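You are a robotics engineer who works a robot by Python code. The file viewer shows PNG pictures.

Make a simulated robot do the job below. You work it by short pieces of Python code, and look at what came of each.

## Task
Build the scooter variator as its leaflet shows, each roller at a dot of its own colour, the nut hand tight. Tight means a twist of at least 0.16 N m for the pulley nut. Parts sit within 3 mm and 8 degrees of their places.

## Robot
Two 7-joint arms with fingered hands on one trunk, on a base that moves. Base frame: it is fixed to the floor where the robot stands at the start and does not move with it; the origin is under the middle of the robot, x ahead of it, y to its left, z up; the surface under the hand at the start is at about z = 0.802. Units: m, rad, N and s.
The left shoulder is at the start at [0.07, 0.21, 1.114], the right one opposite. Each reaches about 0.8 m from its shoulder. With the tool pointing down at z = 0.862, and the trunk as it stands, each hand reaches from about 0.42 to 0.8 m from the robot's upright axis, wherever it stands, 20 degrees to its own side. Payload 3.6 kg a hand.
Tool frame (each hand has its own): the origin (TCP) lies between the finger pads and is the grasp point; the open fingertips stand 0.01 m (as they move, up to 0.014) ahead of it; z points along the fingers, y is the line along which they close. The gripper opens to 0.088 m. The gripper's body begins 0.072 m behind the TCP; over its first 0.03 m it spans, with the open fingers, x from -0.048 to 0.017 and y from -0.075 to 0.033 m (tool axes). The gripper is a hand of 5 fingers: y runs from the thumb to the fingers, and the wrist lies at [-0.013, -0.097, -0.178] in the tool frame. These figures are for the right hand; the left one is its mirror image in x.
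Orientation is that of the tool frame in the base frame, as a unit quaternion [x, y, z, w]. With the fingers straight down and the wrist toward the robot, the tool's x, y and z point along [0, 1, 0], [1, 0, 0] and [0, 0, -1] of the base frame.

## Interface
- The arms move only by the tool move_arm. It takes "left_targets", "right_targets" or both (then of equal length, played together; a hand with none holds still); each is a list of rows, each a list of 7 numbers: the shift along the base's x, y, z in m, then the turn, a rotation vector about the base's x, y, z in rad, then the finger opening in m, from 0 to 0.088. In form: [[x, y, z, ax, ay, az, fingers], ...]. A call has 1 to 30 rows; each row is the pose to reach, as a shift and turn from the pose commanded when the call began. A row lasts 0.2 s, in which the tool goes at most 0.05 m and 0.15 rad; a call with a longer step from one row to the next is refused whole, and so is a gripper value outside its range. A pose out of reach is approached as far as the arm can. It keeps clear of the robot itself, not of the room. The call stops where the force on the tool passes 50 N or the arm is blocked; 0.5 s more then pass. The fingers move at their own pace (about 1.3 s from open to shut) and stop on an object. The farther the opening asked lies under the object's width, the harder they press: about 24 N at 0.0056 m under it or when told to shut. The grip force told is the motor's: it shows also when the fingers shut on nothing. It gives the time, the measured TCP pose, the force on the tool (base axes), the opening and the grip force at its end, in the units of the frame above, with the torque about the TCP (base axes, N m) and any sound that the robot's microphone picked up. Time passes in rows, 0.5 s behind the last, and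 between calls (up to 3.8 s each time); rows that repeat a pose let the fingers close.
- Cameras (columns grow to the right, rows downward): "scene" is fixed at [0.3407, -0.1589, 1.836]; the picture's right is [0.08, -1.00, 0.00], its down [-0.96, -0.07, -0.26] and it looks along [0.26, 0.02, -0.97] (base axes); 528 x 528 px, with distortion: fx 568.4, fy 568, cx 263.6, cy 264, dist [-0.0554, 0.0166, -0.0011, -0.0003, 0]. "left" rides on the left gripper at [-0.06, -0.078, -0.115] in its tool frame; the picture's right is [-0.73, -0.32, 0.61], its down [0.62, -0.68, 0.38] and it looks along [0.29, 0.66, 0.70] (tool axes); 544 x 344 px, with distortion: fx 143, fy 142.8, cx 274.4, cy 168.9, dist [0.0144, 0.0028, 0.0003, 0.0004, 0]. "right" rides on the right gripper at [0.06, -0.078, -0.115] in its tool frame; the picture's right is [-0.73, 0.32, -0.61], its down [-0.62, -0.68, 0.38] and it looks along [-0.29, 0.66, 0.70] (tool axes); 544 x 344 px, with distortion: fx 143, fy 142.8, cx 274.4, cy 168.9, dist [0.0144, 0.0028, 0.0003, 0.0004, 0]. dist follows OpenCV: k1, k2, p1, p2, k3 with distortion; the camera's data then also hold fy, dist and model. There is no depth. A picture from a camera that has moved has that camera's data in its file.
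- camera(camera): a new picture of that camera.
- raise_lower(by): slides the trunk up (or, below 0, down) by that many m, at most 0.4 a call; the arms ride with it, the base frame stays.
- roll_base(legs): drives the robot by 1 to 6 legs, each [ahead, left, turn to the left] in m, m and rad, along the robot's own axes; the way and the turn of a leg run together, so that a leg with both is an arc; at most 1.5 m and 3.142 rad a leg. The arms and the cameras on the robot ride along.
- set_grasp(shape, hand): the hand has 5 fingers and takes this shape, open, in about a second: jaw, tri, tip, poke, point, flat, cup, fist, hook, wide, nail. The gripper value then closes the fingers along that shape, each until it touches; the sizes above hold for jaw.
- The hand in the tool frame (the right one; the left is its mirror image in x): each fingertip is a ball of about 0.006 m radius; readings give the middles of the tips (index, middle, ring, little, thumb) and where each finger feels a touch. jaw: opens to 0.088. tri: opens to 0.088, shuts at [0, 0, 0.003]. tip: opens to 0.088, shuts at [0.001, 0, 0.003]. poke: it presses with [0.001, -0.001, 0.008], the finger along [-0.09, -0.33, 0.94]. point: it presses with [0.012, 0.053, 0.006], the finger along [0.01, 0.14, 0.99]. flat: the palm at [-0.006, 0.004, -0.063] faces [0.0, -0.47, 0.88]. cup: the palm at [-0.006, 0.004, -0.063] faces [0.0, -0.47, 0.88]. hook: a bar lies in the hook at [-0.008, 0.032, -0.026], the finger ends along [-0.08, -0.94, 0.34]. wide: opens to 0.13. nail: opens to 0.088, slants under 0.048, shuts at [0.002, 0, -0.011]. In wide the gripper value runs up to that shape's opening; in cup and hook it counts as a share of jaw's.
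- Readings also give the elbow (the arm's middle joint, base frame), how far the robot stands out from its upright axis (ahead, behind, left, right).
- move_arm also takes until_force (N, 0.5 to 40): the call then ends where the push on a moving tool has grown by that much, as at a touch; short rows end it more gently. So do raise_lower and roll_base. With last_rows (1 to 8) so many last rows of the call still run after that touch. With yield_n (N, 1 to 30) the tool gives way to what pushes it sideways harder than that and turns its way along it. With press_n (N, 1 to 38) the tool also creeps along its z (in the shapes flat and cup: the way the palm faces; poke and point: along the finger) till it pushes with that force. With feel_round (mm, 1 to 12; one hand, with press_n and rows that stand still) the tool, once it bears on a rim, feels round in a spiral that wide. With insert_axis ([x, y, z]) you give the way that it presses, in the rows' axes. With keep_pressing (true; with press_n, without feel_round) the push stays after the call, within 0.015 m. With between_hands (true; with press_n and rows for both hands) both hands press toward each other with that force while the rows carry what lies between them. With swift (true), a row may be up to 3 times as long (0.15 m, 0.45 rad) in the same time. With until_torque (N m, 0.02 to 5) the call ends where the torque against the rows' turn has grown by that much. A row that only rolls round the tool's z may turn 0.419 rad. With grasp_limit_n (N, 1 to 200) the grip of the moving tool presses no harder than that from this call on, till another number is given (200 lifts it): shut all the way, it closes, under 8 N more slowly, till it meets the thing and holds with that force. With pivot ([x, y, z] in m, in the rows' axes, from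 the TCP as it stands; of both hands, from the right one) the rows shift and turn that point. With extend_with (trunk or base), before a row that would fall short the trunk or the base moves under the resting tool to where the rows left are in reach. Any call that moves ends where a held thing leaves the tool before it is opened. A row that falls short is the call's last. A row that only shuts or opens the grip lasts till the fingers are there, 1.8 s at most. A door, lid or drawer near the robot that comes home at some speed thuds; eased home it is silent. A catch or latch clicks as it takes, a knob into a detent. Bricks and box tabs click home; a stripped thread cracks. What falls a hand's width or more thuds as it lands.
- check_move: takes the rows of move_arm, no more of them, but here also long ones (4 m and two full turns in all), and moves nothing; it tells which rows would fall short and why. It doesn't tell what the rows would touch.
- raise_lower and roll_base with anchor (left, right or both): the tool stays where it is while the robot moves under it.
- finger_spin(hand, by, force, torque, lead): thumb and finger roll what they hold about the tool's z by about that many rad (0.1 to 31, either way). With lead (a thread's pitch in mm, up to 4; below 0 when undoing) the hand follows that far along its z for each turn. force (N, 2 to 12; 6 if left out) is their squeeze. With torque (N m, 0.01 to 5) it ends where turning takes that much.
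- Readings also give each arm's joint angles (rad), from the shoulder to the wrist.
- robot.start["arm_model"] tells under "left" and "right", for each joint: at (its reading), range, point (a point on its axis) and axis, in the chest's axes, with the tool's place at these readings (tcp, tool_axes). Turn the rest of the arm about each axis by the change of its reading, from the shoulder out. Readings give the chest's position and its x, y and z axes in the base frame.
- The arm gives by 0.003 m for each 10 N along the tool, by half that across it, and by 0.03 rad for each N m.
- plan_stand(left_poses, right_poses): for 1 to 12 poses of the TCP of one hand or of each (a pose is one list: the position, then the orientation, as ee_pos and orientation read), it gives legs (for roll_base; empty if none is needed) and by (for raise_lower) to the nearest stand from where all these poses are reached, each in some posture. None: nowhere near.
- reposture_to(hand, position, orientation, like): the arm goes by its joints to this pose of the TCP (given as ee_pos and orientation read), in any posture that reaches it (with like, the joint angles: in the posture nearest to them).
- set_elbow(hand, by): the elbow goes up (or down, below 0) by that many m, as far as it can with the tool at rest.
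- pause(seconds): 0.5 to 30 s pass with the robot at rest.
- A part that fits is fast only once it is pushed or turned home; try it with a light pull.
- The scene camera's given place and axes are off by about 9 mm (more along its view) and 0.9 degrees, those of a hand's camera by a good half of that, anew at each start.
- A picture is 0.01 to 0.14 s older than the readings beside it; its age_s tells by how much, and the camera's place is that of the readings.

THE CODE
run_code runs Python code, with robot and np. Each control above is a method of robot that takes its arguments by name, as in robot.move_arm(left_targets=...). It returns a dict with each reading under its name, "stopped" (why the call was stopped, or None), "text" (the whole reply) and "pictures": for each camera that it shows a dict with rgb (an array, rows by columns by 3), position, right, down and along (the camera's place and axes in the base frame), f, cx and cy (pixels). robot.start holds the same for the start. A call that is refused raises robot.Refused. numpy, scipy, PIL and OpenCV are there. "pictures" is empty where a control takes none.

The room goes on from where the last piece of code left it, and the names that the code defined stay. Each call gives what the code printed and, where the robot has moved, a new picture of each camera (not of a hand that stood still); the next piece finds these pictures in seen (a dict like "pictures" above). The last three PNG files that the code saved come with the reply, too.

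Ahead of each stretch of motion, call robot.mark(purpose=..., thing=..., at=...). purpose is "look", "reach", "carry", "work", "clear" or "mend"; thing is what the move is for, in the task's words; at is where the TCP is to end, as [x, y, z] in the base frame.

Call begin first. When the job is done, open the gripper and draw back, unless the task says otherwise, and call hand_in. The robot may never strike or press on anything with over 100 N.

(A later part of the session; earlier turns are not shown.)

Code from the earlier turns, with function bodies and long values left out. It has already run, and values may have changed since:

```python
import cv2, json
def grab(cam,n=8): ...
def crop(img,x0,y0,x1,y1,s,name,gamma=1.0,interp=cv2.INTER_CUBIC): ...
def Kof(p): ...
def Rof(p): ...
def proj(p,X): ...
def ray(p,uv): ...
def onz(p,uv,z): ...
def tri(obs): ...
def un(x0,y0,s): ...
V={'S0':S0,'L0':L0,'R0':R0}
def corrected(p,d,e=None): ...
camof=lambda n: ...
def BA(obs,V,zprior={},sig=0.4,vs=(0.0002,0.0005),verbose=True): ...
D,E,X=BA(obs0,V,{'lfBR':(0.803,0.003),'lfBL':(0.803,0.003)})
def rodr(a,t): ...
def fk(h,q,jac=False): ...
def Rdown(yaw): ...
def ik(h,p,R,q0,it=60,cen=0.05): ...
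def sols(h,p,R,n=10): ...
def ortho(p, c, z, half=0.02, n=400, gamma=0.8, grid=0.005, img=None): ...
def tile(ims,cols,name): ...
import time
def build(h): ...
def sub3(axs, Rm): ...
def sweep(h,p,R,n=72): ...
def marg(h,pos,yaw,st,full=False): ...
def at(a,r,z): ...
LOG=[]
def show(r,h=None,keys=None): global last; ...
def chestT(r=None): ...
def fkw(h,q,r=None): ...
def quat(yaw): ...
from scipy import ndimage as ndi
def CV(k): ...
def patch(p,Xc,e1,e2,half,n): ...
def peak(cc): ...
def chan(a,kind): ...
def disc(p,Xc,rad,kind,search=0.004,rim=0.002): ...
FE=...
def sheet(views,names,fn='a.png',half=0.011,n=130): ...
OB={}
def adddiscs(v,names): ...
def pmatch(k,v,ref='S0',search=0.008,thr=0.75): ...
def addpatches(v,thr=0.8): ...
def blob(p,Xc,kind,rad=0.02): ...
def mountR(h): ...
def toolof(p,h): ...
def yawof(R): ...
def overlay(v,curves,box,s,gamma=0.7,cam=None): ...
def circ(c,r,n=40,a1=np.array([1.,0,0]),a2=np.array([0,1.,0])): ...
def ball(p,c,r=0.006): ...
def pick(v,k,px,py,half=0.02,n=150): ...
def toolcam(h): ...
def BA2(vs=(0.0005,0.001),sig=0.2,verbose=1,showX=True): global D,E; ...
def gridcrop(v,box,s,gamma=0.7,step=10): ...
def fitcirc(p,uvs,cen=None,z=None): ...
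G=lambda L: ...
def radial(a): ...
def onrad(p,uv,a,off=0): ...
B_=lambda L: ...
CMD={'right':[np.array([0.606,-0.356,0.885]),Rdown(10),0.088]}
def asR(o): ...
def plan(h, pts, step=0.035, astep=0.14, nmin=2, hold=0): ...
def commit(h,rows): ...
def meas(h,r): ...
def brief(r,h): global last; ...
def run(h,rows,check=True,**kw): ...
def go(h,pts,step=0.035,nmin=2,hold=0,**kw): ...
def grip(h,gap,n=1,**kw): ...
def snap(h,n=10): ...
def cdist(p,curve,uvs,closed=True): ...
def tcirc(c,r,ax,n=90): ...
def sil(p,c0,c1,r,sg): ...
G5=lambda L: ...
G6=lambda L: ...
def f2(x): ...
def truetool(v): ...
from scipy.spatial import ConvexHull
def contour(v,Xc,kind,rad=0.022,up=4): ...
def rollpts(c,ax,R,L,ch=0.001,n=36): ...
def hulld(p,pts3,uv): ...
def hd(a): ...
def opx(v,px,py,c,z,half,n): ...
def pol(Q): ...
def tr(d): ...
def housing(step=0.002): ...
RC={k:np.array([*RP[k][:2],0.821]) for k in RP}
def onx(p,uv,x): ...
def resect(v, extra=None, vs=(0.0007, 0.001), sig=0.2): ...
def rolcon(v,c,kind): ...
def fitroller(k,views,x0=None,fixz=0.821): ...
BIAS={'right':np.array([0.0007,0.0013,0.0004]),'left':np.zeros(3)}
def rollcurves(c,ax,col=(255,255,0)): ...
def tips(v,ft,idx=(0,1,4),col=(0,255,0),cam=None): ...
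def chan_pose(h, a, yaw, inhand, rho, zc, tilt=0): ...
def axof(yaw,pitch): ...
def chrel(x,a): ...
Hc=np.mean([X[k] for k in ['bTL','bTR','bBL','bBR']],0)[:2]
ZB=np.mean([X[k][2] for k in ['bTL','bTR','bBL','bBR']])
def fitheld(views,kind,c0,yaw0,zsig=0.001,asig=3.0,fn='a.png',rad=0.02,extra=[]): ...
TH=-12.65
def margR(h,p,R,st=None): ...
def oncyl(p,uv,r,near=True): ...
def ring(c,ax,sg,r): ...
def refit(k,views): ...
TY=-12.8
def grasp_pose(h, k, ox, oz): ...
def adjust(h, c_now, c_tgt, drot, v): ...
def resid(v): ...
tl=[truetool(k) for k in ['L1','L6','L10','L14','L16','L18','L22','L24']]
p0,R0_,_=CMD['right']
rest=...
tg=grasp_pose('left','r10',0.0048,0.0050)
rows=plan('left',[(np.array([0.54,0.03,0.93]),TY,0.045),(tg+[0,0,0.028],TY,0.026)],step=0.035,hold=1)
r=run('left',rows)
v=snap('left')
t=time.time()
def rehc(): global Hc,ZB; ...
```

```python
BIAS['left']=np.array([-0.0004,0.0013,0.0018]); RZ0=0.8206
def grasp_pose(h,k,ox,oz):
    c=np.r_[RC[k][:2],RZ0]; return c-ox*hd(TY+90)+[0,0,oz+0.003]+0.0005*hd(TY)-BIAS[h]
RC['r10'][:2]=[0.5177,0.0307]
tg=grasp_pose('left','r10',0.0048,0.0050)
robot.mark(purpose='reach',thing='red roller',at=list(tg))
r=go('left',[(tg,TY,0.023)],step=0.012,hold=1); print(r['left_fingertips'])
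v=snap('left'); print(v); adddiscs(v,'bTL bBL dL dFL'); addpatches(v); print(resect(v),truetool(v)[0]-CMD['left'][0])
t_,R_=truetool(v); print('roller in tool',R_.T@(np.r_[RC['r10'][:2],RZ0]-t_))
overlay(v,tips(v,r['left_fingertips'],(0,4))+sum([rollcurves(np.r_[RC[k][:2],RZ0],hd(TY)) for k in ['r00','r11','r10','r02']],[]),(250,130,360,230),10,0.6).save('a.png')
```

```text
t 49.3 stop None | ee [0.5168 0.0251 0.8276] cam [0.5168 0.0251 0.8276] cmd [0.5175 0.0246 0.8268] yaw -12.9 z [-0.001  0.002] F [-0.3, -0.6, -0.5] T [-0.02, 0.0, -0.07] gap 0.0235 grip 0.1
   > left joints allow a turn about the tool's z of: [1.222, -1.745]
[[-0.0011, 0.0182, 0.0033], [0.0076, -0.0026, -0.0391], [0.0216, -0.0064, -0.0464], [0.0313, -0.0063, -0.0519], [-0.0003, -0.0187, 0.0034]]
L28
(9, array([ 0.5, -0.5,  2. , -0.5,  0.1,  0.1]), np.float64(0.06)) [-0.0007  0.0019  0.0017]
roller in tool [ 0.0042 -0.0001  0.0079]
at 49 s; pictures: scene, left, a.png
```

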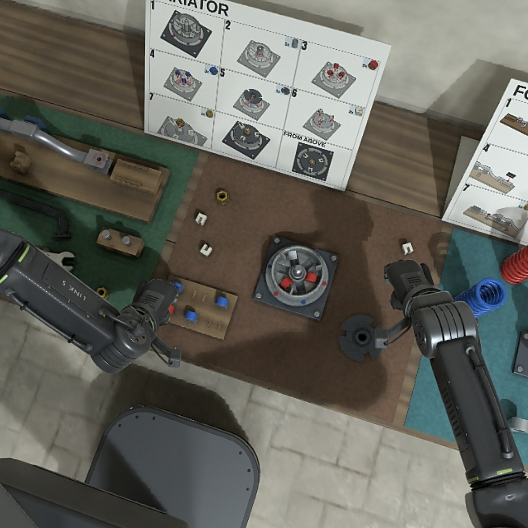

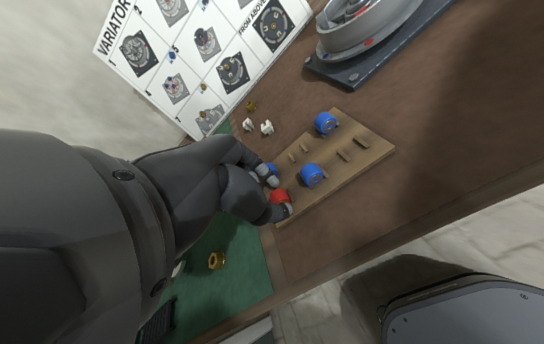

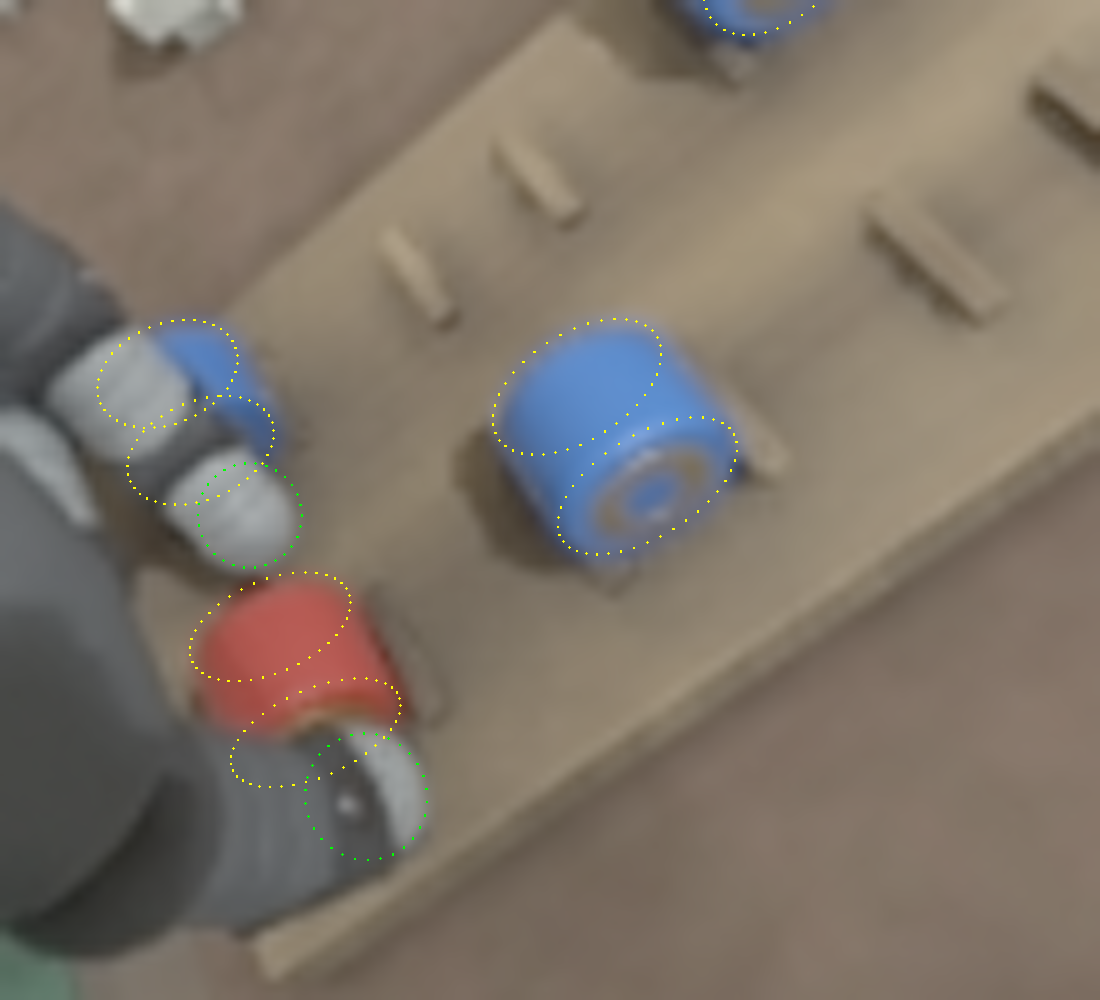

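```python
vpre=v
r=grip('left',0.0,grasp_limit_n=7); print(r['left_fingertips']); vg=snap('left',6)
def touchy(r,h):
    l=[q for q in r['text'].split('\n') if q.startswith(h+'_touch')]
    if not l: return None
    return eval(l[0].split(':',1)[1].replace(' -,',' None,').replace('[-,','[None,').replace(' -]',' None]'))
if 0.006<r['left_finger_gap']<0.014:
    tc_=touchy(r,'left'); a=TH+30; er,et=radial(a); inh=[0.0038,(tc_[0][1]+tc_[4][1])/2,0.0082]; print(inh)
    ph,Rh=chan_pose('left',a,TH-60,inh,0.0258,0.858,6)
    robot.mark(purpose='carry',thing='red roller',at=list(ph+[0,0,-0.015]))
    p0=CMD['left'][0]
    rows=plan('left',[(p0+[0,0,0.02],TY,0),(p0+[0.03,-0.05,0.062],-28,0),(np.array([0.612,-0.145,0.898]),-62,0),(ph+[0.001,0.003,0.02],Rh,0),(ph,Rh,0)],step=0.035,hold=1); print(len(rows))
    r=run('left',rows); print(r['left_fingertips'],r['left_joint angles'])
    v=snap('left'); vr=snap('right',12); print(v,vr)
    tile([gridcrop(v,(245,160,325,240),9),gridcrop(vr,(150,50,230,130),9)],2,'a.png')
    tile([crop(V[k]['f32'],260,178,300,218,12,None,0.7) for k in [vpre,vg,v]],3,'b.png')
    sheet([v,vr],list(FE),'c.png')
```

```text
t 50.7 stop None | ee [0.5167 0.0251 0.8275] cam [0.5167 0.0251 0.8275] cmd [0.5175 0.0246 0.8268] yaw -12.9 z [-0.001  0.002] F [-0.5, -0.5, 0.3] T [-0.03, 0.0, 0.01] gap 0.0119 grip 6.6
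   > left_mean force: [0.0, -0.03, 0.03]
   > left_touch: [[-0.0013, 0.0063, 0.0023], -, -, -, [-0.0003, -0.0076, 0.0015]]
   > left joints allow a turn about the tool's z of: [1.222, -1.745]
[[-0.0006, 0.0115, 0.0032], [0.0067, -0.003, -0.0453], [0.0217, -0.0069, -0.0514], [0.0299, -0.006, -0.0556], [0.0001, -0.0122, 0.0021]]
[0.0038, -0.00065, 0.0082]
13
t 53.7 stop None | ee [ 0.6201 -0.192   0.8653] cam [ 0.6201 -0.192   0.8653] cmd [ 0.6211 -0.1928  0.864 ] yaw -72.5 z [0.1   0.036] F [-1.4, -0.3, 0.1] T [0.04, -0.01, 0.01] gap 0.012 grip 6.8
   > left_touch: [[-0.0014, 0.0076, 0.0037], -, -, -, [-0.0014, -0.0077, 0.002]]
   > left joints allow a turn about the tool's z of: [0.873, -1.396]
[[-0.0006, 0.0115, 0.0032], [0.0075, -0.002, -0.0499], [0.0206, -0.004, -0.0548], [0.0313, -0.0053, -0.0591], [-0.0002, -0.0124, 0.0024]] [1.653, -0.017, -1.955, 1.204, 1.51, -0.632, 0.274]
L30 R31
at 54 s; pictures: scene, left, a.png, b.png, c.png
```

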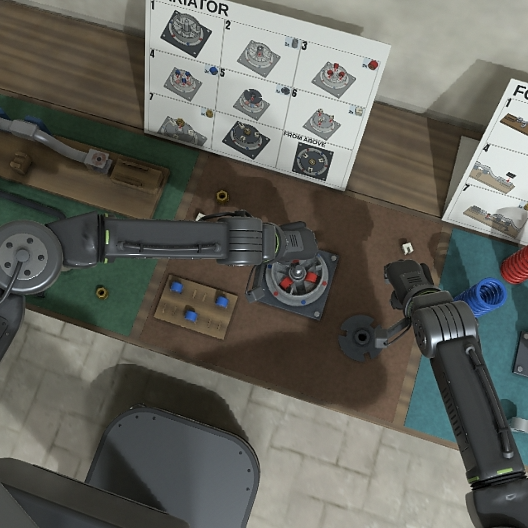

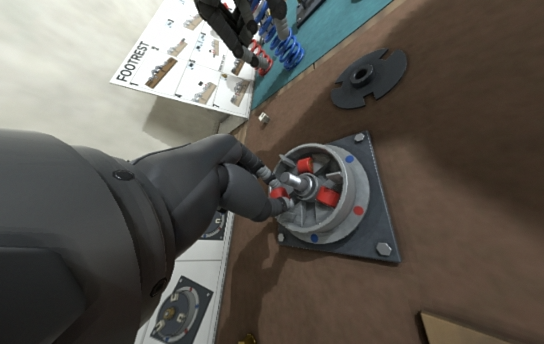

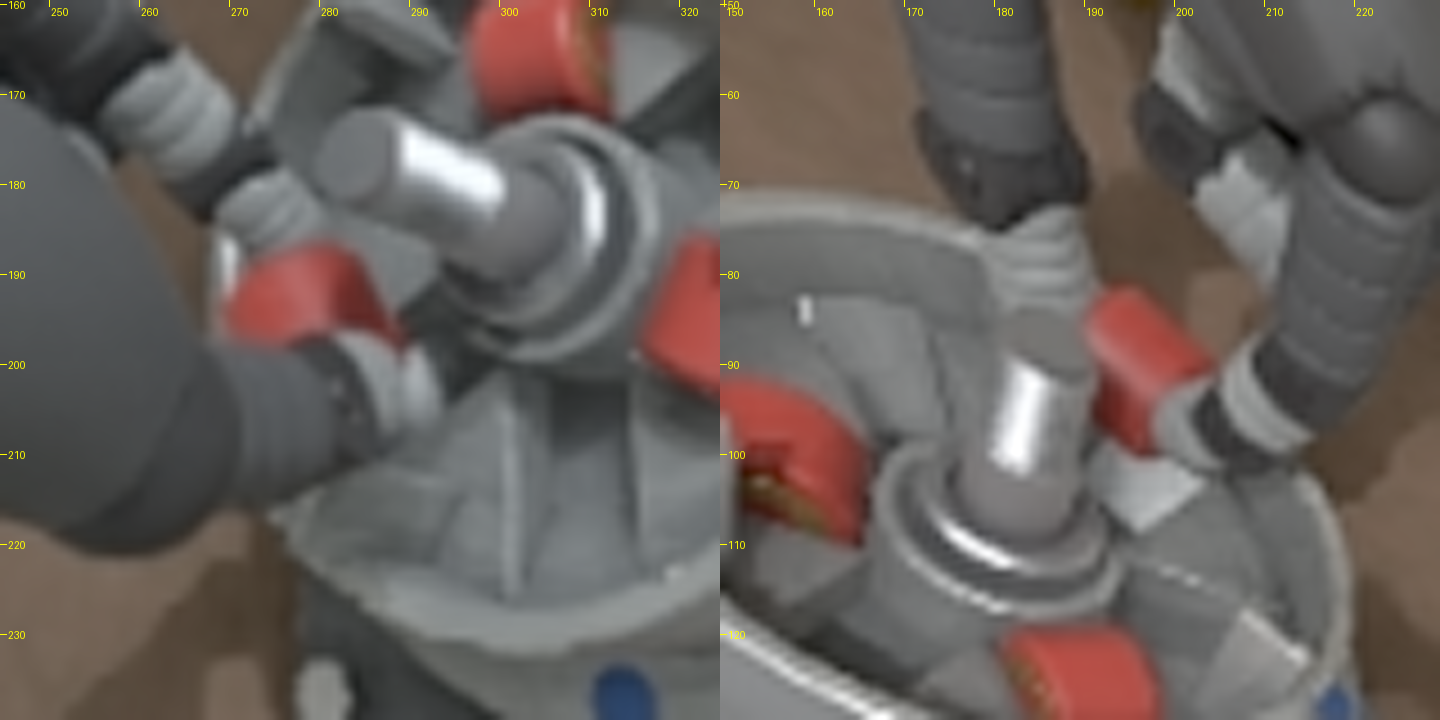

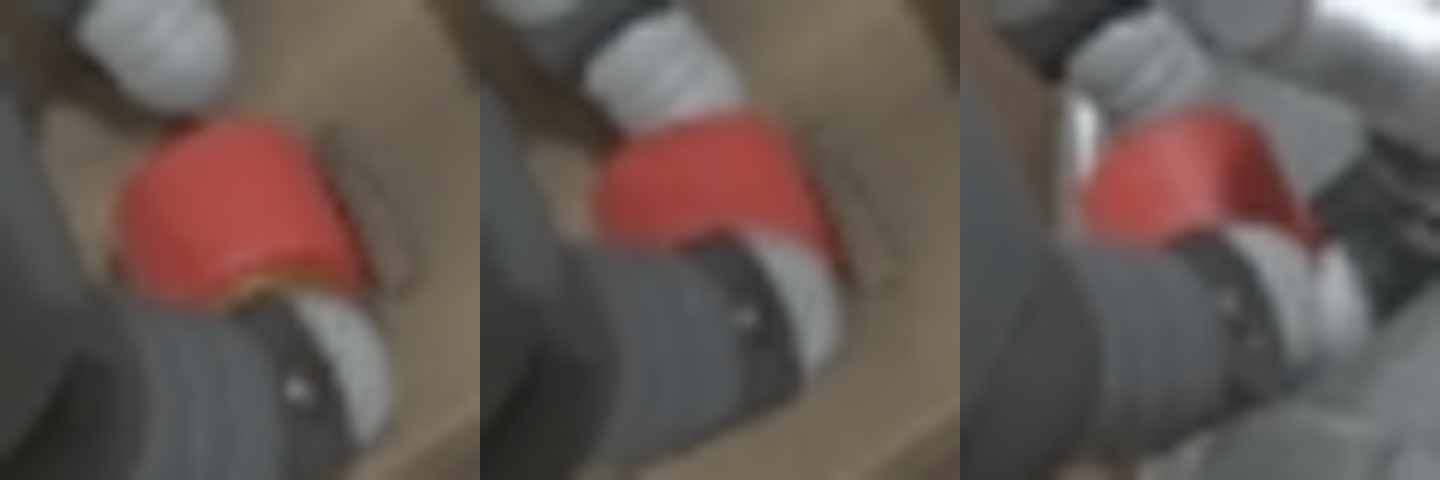

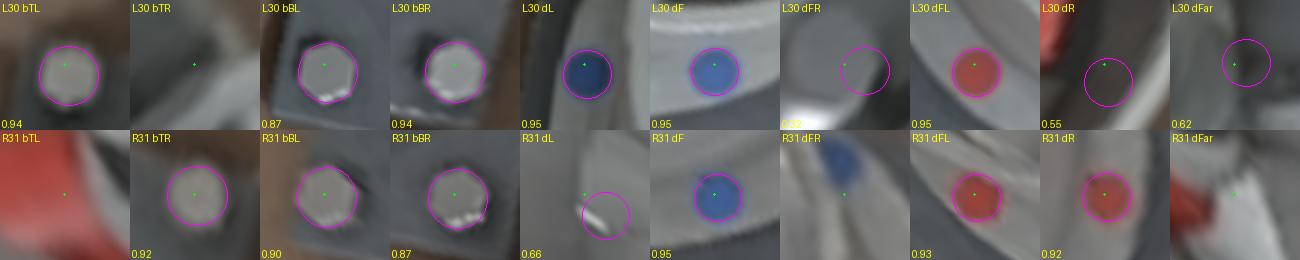

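```python
adddiscs(v,'bTL bBL bBR dL dF dFL'); addpatches(v); adddiscs(vr,'bTR bBL bBR dF dFL dR'); addpatches(vr)
print(resect(v),resect(vr),'true-cmd',truetool(v)[0]-CMD['left'][0]); print(resid(v))
inh=[0.0038,-0.0001,0.0082]
t_,R_=truetool(v); c0=t_+R_@inh; print('pred',chrel(np.r_[c0,yawof(R_),np.degrees(R_[2,1])],a))
for i in (0,4):
    q=t_+R_@np.array(r['left_fingertips'][i]); print('tip',i,chrel(np.r_[q,0,0],a))
for vs_ in ([v],[vr],[v,vr]):
    x,m=fitheld(vs_,'red',c0,TH-60,zsig=0.0005,rad=0.016,asig=3,fn='a.png' if len(vs_)==2 else None); print(vs_,chrel(x,a),m,R_.T@(x[:3]-t_),x[5:])
t2,R2_=truetool(vpre); x,m=fitheld([vpre],'red',t2+R2_@[0.0038,-0.0003,0.0082],TY,zsig=0.0005,rad=0.016,fn=None); print('pre',R2_.T@(x[:3]-t2),x[3:])
```

```text
(6, array([ 1.3,  0.5,  0.7,  0.2, -0.3,  0.4]), np.float64(0.11)) (13, array([ 0.5,  0.5, -0. , -0. , -0.5,  0.2]), np.float64(0.07)) true-cmd [-0.0002  0.0027  0.0015]
{'bTL': (0.04, 0.3), 'bBL': (-0.08, 0.06), 'bBR': (0.02, 0.05), 'dL': (-0.01, 0.05), 'dF': (0.05, -0.13), 'dFL': (-0.06, -0.15)}
pred rho 26.5 tau 0.75 z 0.8577 dyaw 0.2 pitch -0.4
tip 0 rho 21.6 tau -10.90 z 0.8621 dyaw 72.7 pitch 0.0
tip 4 rho 21.8 tau 13.00 z 0.8631 dyaw 72.7 pitch 0.0
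['L30'] rho 26.3 tau -0.25 z 0.8577 dyaw 2.1 pitch 0.7 0.12 [0.0036 0.0009 0.0082] [-0.1584]
['R31'] rho 33.4 tau 3.29 z 0.8577 dyaw -0.8 pitch -11.3 0.95 [ 0.0107 -0.0026  0.009 ] [2.6847]
['L30', 'R31'] rho 20.9 tau 5.90 z 0.8665 dyaw 2.8 pitch -0.1 0.17 [-0.0008 -0.0053 -0.0011] [-0.8437  5.0544]
pre [ 0.004  -0.0004  0.0082] [-11.0971  -1.1166  -0.0805]
at 54 s; pictures: a.png
```

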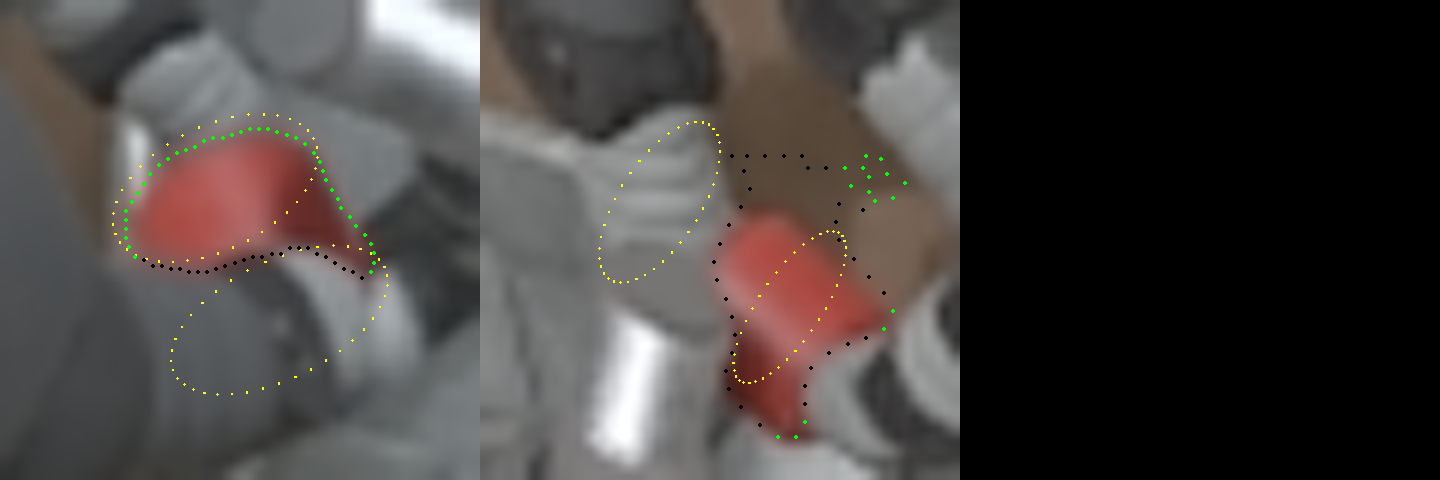

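```python
def contour(v,Xc,kind,rad=0.022,up=4):
    p=CV(v); b_=proj(p,ball(p,np.array(Xc),rad)); x0,y0=np.floor(b_.min(0)).astype(int); x1,y1=np.ceil(b_.max(0)).astype(int); h,w=V[v]['f32'].shape[:2]
    x0=max(x0,0);y0=max(y0,0);x1=min(x1,w);y1=min(y1,h)
    if x1-x0<6 or y1-y0<6: return None
    a=cv2.resize(V[v]['f32'][y0:y1,x0:x1],None,fx=up,fy=up,interpolation=cv2.INTER_CUBIC); R_,G_,B_=a[...,0],a[...,1],a[...,2]
    c=R_-G_-np.clip(G_-B_,0,None)*1.0 if kind=='red' else B_-R_+np.clip(G_-B_,0,None)*2.0-4
    cn=c/(a.sum(2)+30); lab,n=ndi.label(cn>(0.10 if kind=='red' else 0.09))
    if n==0: return None
    u=(proj(p,Xc)[0]-[x0,y0]+0.5)*up-0.5; yy,xx=np.mgrid[:c.shape[0],:c.shape[1]]; wgt=np.exp(-((xx-u[0])**2+(yy-u[1])**2)/(2*(4*up)**2))
    m=ndi.binary_fill_holes(lab==1+np.argmax(ndi.sum(wgt,lab,range(1,n+1))))
    inner=ndi.binary_erosion(m,iterations=up+1)&~ndi.binary_erosion(m,iterations=2*up+1); outer=ndi.binary_dilation(m,iterations=2*up)&~ndi.binary_dilation(m,iterations=up)
    sm=lambda mk:ndi.gaussian_filter(c*mk,1.5*up)/(ndi.gaussian_filter(mk*1.,1.5*up)+1e-6)
    m2=((c>(sm(inner)+sm(outer))/2)&ndi.binary_dilation(m,iterations=up))|ndi.binary_erosion(m,iterations=up+1)
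    cs_=max(cv2.findContours(m2.astype(np.uint8),cv2.RETR_EXTERNAL,cv2.CHAIN_APPROX_NONE)[0],key=len)[:,0].astype(float)
    cen=cs_.mean(0); cs_+=0.5*(cs_-cen)/np.linalg.norm(cs_-cen,axis=1,keepdims=True)
    pts=(cs_+0.5)/up-0.5+[x0,y0]; ok=(pts[:,0]>1)&(pts[:,1]>1)&(pts[:,0]<w-2)&(pts[:,1]<h-2); pts=pts[ok]
    return pts[::max(1,len(pts)//50)]
for vs_ in ([v],[vr],[v,vr]):
    x,m=fitheld(vs_,'red',c0,TH-60,zsig=0.0005,rad=0.016,asig=3,fn='a.png' if len(vs_)==2 else None); print(vs_,chrel(x,a),m,R_.T@(x[:3]-t_),x[5:])
x_,m=fitheld([vpre],'red',t2+R2_@[0.0038,-0.0003,0.0082],TY,zsig=0.0005,rad=0.016,fn=None); print('pre',R2_.T@(x_[:3]-t2),x_[3:])
for aa in (TH+150,TH+270):
    x_,m=fitheld([v,vr,'R26'],'red',np.r_[Hc,0.8365]+0.026*radial(aa)[0],aa-90,zsig=0.002,asig=1,rad=0.016,fn=None); print('seated',round(aa),chrel(x_,aa),m)
```

```text
['L30'] rho 26.2 tau -0.27 z 0.8577 dyaw 1.7 pitch 0.2 0.13 [0.0036 0.0009 0.0082] [-0.4247]
['R31'] rho 27.6 tau 1.57 z 0.8577 dyaw 0.0 pitch -6.0 0.13 [ 0.0049 -0.0009  0.0083] [-0.0954]
['L30', 'R31'] rho 25.4 tau 1.32 z 0.8593 dyaw 9.0 pitch -10.5 0.15 [ 0.0029 -0.0007  0.0066] [-0.3872 -0.0767]
pre [ 0.004  -0.0005  0.0082] [-11.7739  -1.2507   0.0258]
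seated 137 rho 26.1 tau -0.14 z 0.8367 dyaw 1.7 pitch -0.2 0.14
seated 257 rho 26.3 tau 0.10 z 0.8383 dyaw -0.8 pitch -0.2 0.13
at 54 s; pictures: a.png
```

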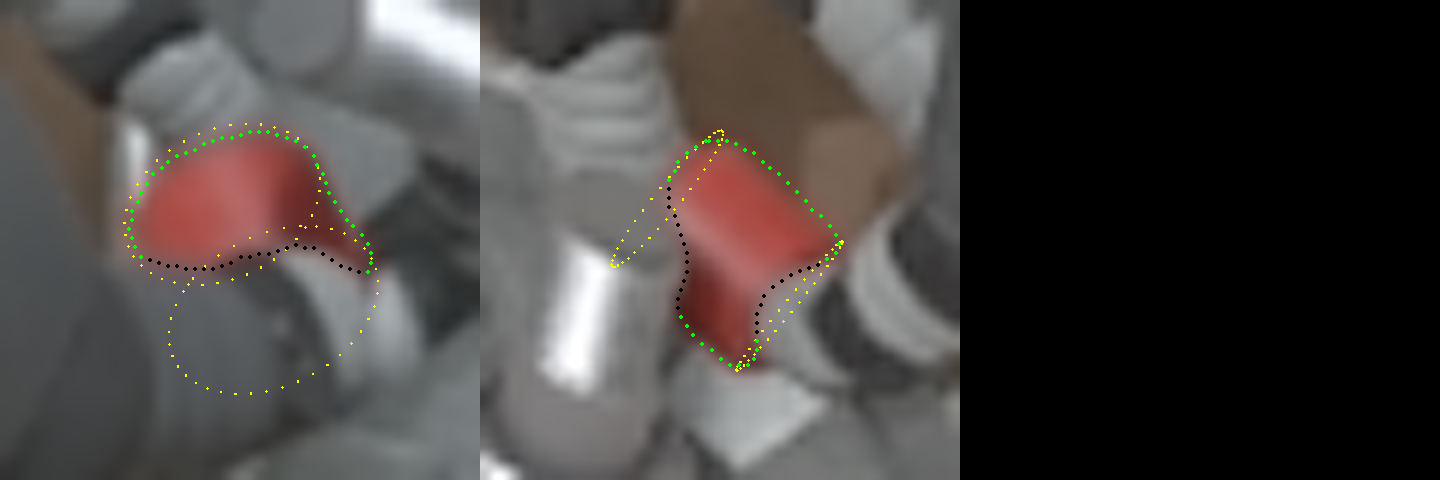

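```python
def hullcurve(p,pts):
    Xc=(pts-p['position'])@Rof(p); hh=ConvexHull(Xc[:,:2]/Xc[:,2:]); q=pts[hh.vertices]; out=[]
    for i in range(len(q)):
        n=max(1,int(np.linalg.norm(q[i]-q[i-1])/0.0012)); out+=list(np.linspace(q[i-1],q[i],n,endpoint=False))
    return np.array(out)
def hyp(views,hyps,a,fn='a.png',w=15,s=16,gamma=0.7):
    er,et=radial(a); ims=[]
    for v_ in views:
        for rho,tau,z,dy,pt in hyps:
            c=np.r_[Hc,z]+rho*er/1000+tau*et/1000; p=CV(v_); u=proj(p,np.r_[Hc,hyps[0][2]]+0.026*er)[0].astype(int)
            ims.append(overlay(v_,[(hullcurve(p,rollpts(c,axof(a-90+dy,pt),0.01,0.015,0.0012)),(255,255,0))],(u[0]-w,u[1]-w,u[0]+w,u[1]+w),s,gamma))
    tile(ims,len(hyps),fn)
hyp([v,vr],[(26.5,0.75,0.8577,0,0),(26.2,1.0,0.8583,3,-5),(25.4,1.3,0.8593,9,-10.5)],a)
```

```text
at 54 s; pictures: a.png
```

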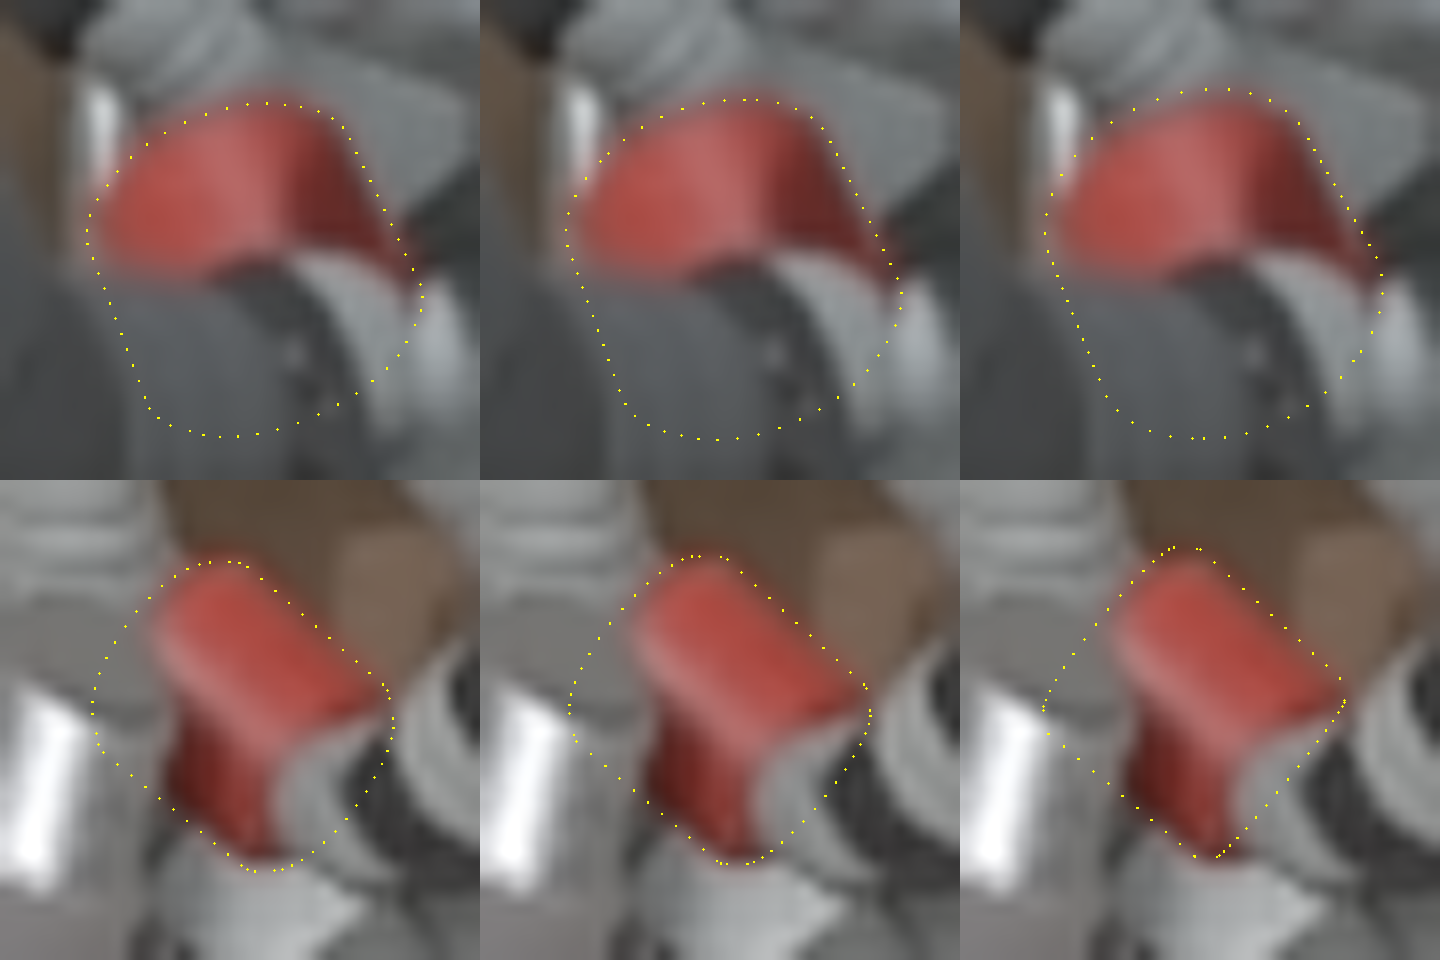

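```python
p0,R0_,_=CMD['left']; d=-0.0008*et-0.0006*er+[0,0,-0.0095]
robot.mark(purpose='carry',thing='red roller into its channel',at=list(p0+d+[0,0,-0.005]))
r=run('left',plan('left',[(p0+d,R0_,0)],step=0.004),until_force=2.5)
def locate(h,marks,inh,a):
    v=snap(h); adddiscs(v,marks); addpatches(v); rs_=resect(v); t_,R_=truetool(v); c0=t_+R_@inh
    print(v,rs_[0],rs_[2],'true-cmd',t_-CMD[h][0],'pred',chrel(np.r_[c0,yawof(R_),np.degrees(R_[2,1])],a),{k:e for k,e in resid(v).items() if max(map(abs,e))>0.35}); return v,c0
v,c0=locate('left','bTL bBL bBR dL dF dFL',inh,a)
```

```text
t 54.7 stop None | ee [ 0.6221 -0.1919  0.854 ] cam [ 0.6221 -0.1919  0.854 ] cmd [ 0.6208 -0.1937  0.8545] yaw -72.5 z [0.1   0.036] F [0.2, -1.1, 0.6] T [-0.01, 0.0, -0.03] gap 0.012 grip 7.0
   > left_touch: [[-0.0012, 0.0069, 0.0023], -, -, -, [-0.0014, -0.0071, 0.0026]]
   > left joints allow a turn about the tool's z of: [0.873, -1.396]
L32 6 0.13 true-cmd [0.0001 0.0029 0.0008] pred rho 26.2 tau 0.10 z 0.8475 dyaw 0.2 pitch -0.4 {'bTL': (-0.02, 0.39)}
at 55 s; pictures: scene, left
```

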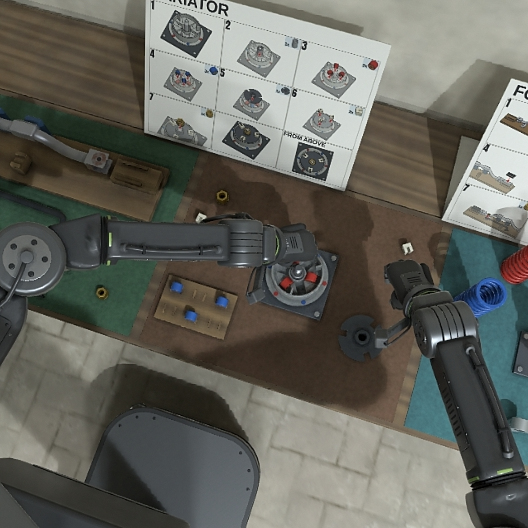

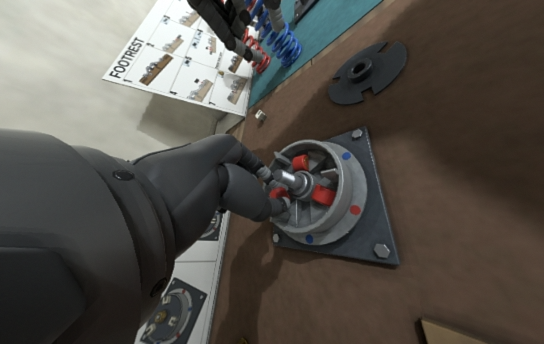

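```python
d=-0.0004*et-0.0002*er
r=run('left',[[*d[:2],z,0,0,0,0] for z in (-0.001,-0.0028,-0.0045)],until_force=2.5); print(r['left_fingertips'])
v,c0=locate('left','bTL bBL bBR dL dF dFL',inh,a)
tile([crop(V[k]['f32'],260,178,300,218,12,None,0.7) for k in ['L30','L32',v]],3,'b.png')
```

```text
t 55.7 stop None | ee [ 0.6198 -0.1928  0.85  ] cam [ 0.6198 -0.1928  0.85  ] cmd [ 0.6207 -0.1941  0.85  ] yaw -72.5 z [0.1   0.036] F [0.2, 0.5, -0.5] T [0.02, -0.02, 0.01] gap 0.012 grip 7.2
   > left_touch: [[-0.0008, 0.007, 0.0036], -, -, -, [-0.0007, -0.0083, 0.0023]]
   > left joints allow a turn about the tool's z of: [0.698, -1.396]
[[-0.0006, 0.0115, 0.0032], [0.0075, -0.002, -0.0499], [0.0206, -0.004, -0.0548], [0.0313, -0.0053, -0.0591], [-0.0002, -0.0124, 0.0024]]
L33 6 0.1 true-cmd [0.0002 0.0026 0.0013] pred rho 26.0 tau -0.64 z 0.8435 dyaw 0.2 pitch -0.4 {}
at 56 s; pictures: scene, left, b.png
```

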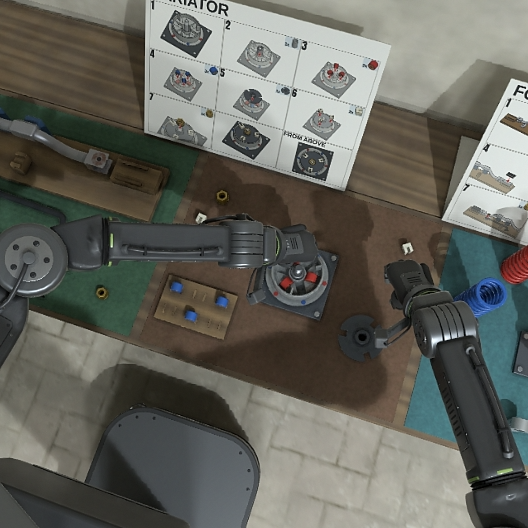

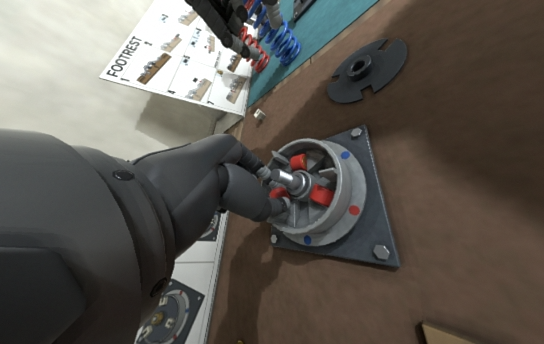

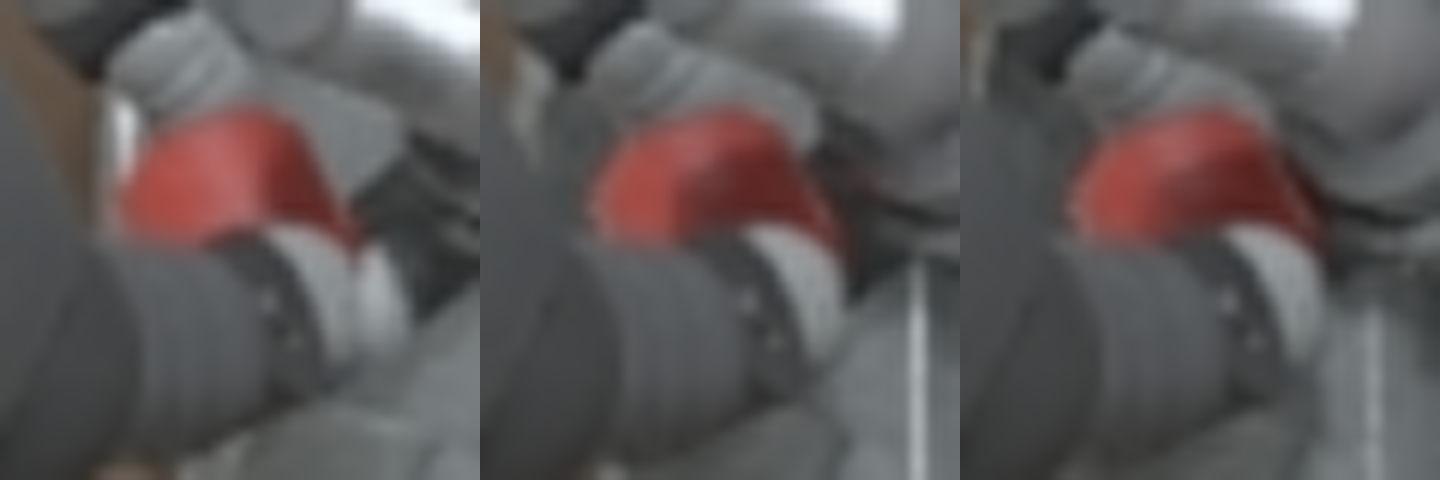

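```python
robot.mark(purpose='clear',thing='red roller',at=list(CMD['left'][0]+[0,0,0.04]))
r=grip('left',0.016)
BIAS['left']=np.array([-0.0006,0.0017,0.0017])
tg=grasp_pose('left','r00',0.0040,0.0060)
robot.mark(purpose='reach',thing='blue roller',at=list(tg))
p0,R0_,_=CMD['left']
rows=plan('left',[(p0+[0,0,0.02],R0_,0.016),(p0+[-0.003,0.02,0.046],-66,0.02),(np.array([0.58,-0.05,0.89]),-28,0.024),(tg+[0,-0.003,0.032],TY,0.024),(tg+[0,0,0.014],TY,0.024),(tg,TY,0.023)],step=0.035,hold=1); print(len(rows))
r=run('left',rows); print(r['left_fingertips'],r['left_joint angles'])
v=snap('left'); print(v); adddiscs(v,'bTL bBL dL dFL'); addpatches(v); print(resect(v),truetool(v)[0]-CMD['left'][0],resid(v))
t_,R_=truetool(v); print('roller in tool',R_.T@(np.r_[RC['r00'][:2],RZ0]-t_))
overlay(v,tips(v,r['left_fingertips'],(0,4))+sum([rollcurves(np.r_[RC[k][:2],RZ0],hd(TY)) for k in ['r00','r11','r02']],[]),(250,140,380,250),8,0.6).save('a.png')
vr=snap('right'); gridcrop(vr,(120,60,230,150),9).save('b.png')
```

```text
t 56.3 stop None | ee [ 0.6197 -0.1929  0.8499] cam [ 0.6197 -0.1929  0.8499] cmd [ 0.6207 -0.1941  0.85  ] yaw -72.5 z [0.1   0.036] F [-0.6, -1.1, 0.1] T [0.01, -0.02, 0.02] gap 0.0137 grip 0.1
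   > left_mean force: [-0.41, 0.01, -0.36]
   > left_touch: [[-0.0011, 0.0074, 0.0025], -, -, -, -]
   > left joints allow a turn about the tool's z of: [0.698, -1.396]
14
t 59.7 stop None | ee [0.5575 0.0166 0.8284] cam [0.5575 0.0166 0.8284] cmd [0.5588 0.0149 0.8279] yaw -12.5 z [-0.004  0.002] F [-0.6, 0.2, 0.3] T [0.0, -0.01, 0.02] gap 0.0228 grip 0.0
   > left joints allow a turn about the tool's z of: [1.047, -1.92]
[[0.0001, 0.0179, 0.0038], [0.0074, -0.0035, -0.0403], [0.0205, -0.0069, -0.0469], [0.0301, -0.007, -0.0524], [-0.0002, -0.0176, 0.0023]] [1.749, 0.4, -2.145, 2.1, 0.77, -1.232, 1.988]
L34
(11, array([ 0.7,  0.2,  0.6, -0.7,  0.6,  1.2]), np.float64(0.08)) [-0.0017  0.0028  0.0014] {'bTL': (-0.17, 0.09), 'bBL': (-0.01, 0.05), 'dL': (0.04, -0.24), 'dFL': (-0.04, -0.09)}
roller in tool [0.0031 0.0009 0.0087]
at 60 s; pictures: scene, left, a.png, b.png
```

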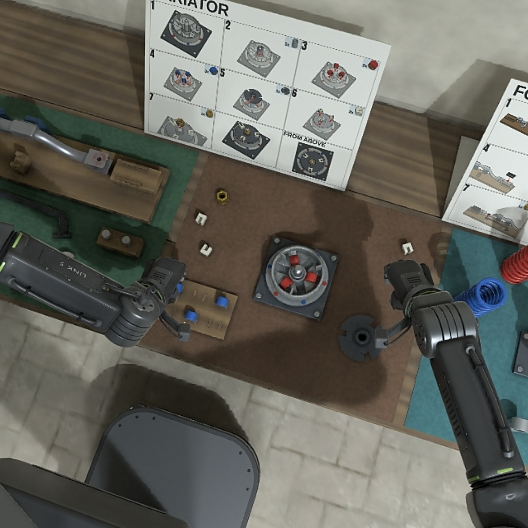

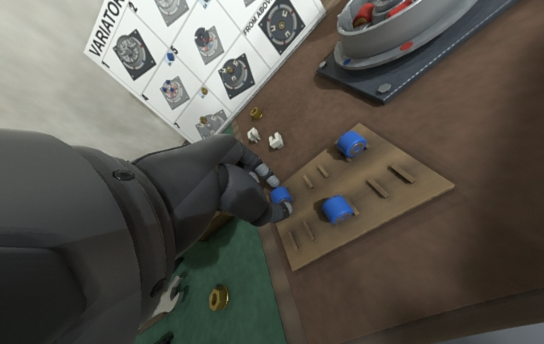

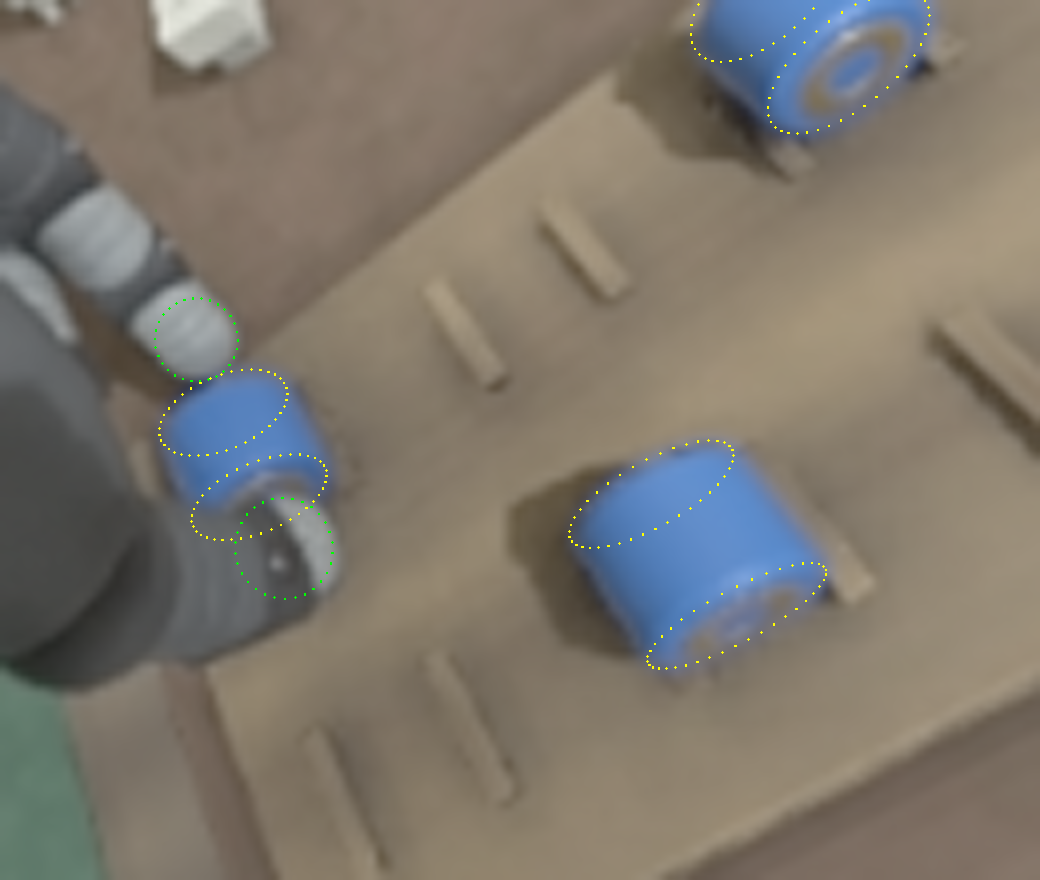

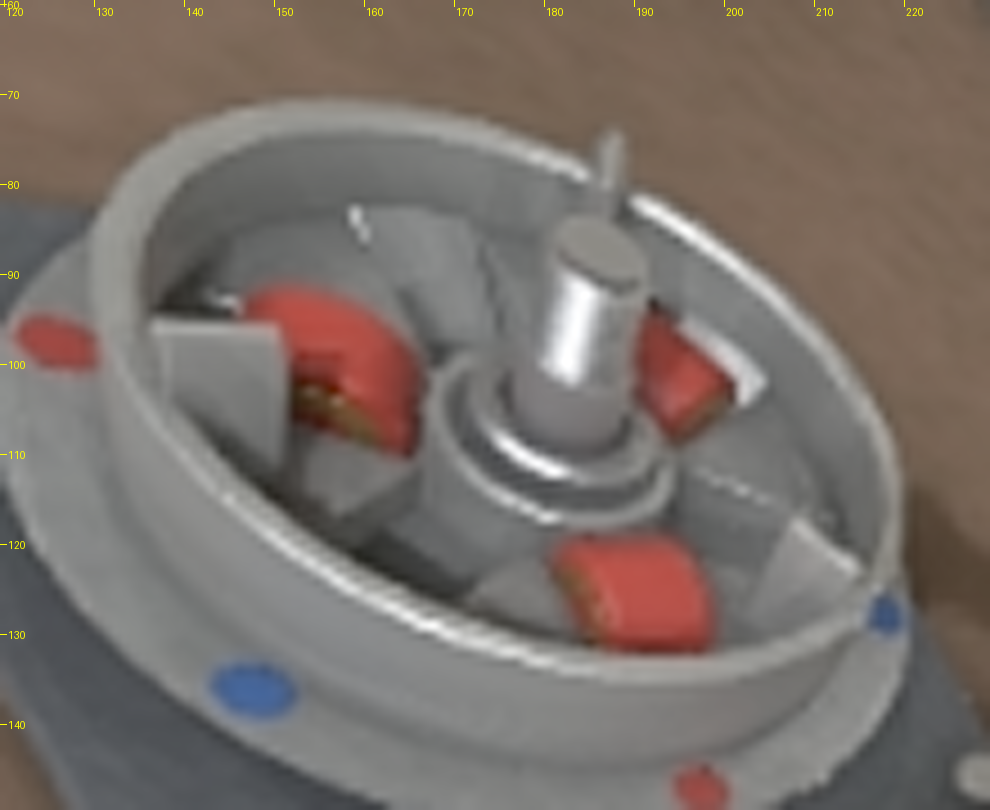

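```python
vpre=v
d=-0.0011*hd(TY+90)+0.0009*hd(TY)
r=run('left',[[*d,0,0,0,0.020],[*d,0,0,0,0.0]],check=False,grasp_limit_n=7); print(r['left_fingertips']); vg=snap('left',6)
adddiscs(vg,'bTL bBL dL dFL'); addpatches(vg); resect(vg); t_,R_=truetool(vg); ih=R_.T@(np.r_[RC['r00'][:2],RZ0]-t_); print('roller in tool',ih)
if 0.006<r['left_finger_gap']<0.014:
    tc_=touchy(r,'left'); a=TH+90; er,et=radial(a); inh=[ih[0]-0.0003,(tc_[0][1]+tc_[4][1])/2,ih[2]+0.0002]; print(inh)
    BIAS['left']=np.array([-0.0003,0.0024,0.0013])
    ph,Rh=chan_pose('left',a,TH,inh,0.0257,0.8505,2)
    robot.mark(purpose='carry',thing='blue roller',at=list(ph+[0,0,-0.005]))
    p0=CMD['left'][0]
    rows=plan('left',[(p0+[0,0,0.02],TY,0),(p0+[0.015,-0.05,0.056],TY,0),(ph+[-0.004,0.025,0.036],Rh,0),(ph+[0,0,0.018],Rh,0),(ph,Rh,0)],step=0.03,hold=1); print(len(rows))
    r=run('left',rows); print(r['left_fingertips'],r['left_joint angles'])
    v=snap('left'); vr=snap('right',12); print(v,vr)
    tile([gridcrop(v,(245,160,325,240),9),gridcrop(vr,(130,50,210,130),9)],2,'a.png')
    tile([crop(V[k]['f32'],260,178,300,218,12,None,0.7) for k in [vpre,vg,v]],3,'b.png')
    sheet([v,vr],list(FE),'c.png')
```

```text
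t 60.9 stop None | ee [0.5584 0.0152 0.8287] cam [0.5584 0.0152 0.8287] cmd [0.5594 0.0136 0.8279] yaw -12.5 z [-0.004  0.002] F [-1.0, -0.1, -0.2] T [-0.02, -0.01, 0.01] gap 0.0096 grip 7.6
   > left_touch: [[-0.0001, 0.0072, 0.0027], -, -, -, [0.0001, -0.0077, 0.0032]]
   > left joints allow a turn about the tool's z of: [1.047, -1.92]
[[-0.0001, 0.0115, 0.0028], [0.0074, -0.0021, -0.0421], [0.0209, -0.0066, -0.0487], [0.0301, -0.0073, -0.0533], [-0.0008, -0.0117, 0.0024]]
roller in tool [ 0.004  -0.0006  0.0084]
[np.float64(0.0037422710181497587), -0.0002500000000000002, np.float64(0.008597437863130447)]
11
t 63.5 stop None | ee [ 0.6061 -0.1792  0.86  ] cam [ 0.6061 -0.1792  0.86  ] cmd [ 0.6056 -0.1785  0.8577] yaw -12.4 z [0.005 0.035] F [0.2, -0.2, -0.9] T [0.02, -0.01, 0.02] gap 0.0099 grip 7.2
   > left_touch: [[-0.0011, 0.0068, 0.0031], -, -, -, [0.0002, -0.0079, 0.0031]]
   > left joints allow a turn about the tool's z of: [1.92, -0.524]
[[-0.0013, 0.0103, 0.0035], [0.0072, -0.0022, -0.0487], [0.0212, -0.0042, -0.0544], [0.0314, -0.0047, -0.0611], [-0.0008, -0.0117, 0.0024]] [1.543, -0.127, -1.808, 1.262, 0.951, -1.309, 1.555]
L37 R38
at 64 s; pictures: scene, left, a.png, b.png, c.png
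```

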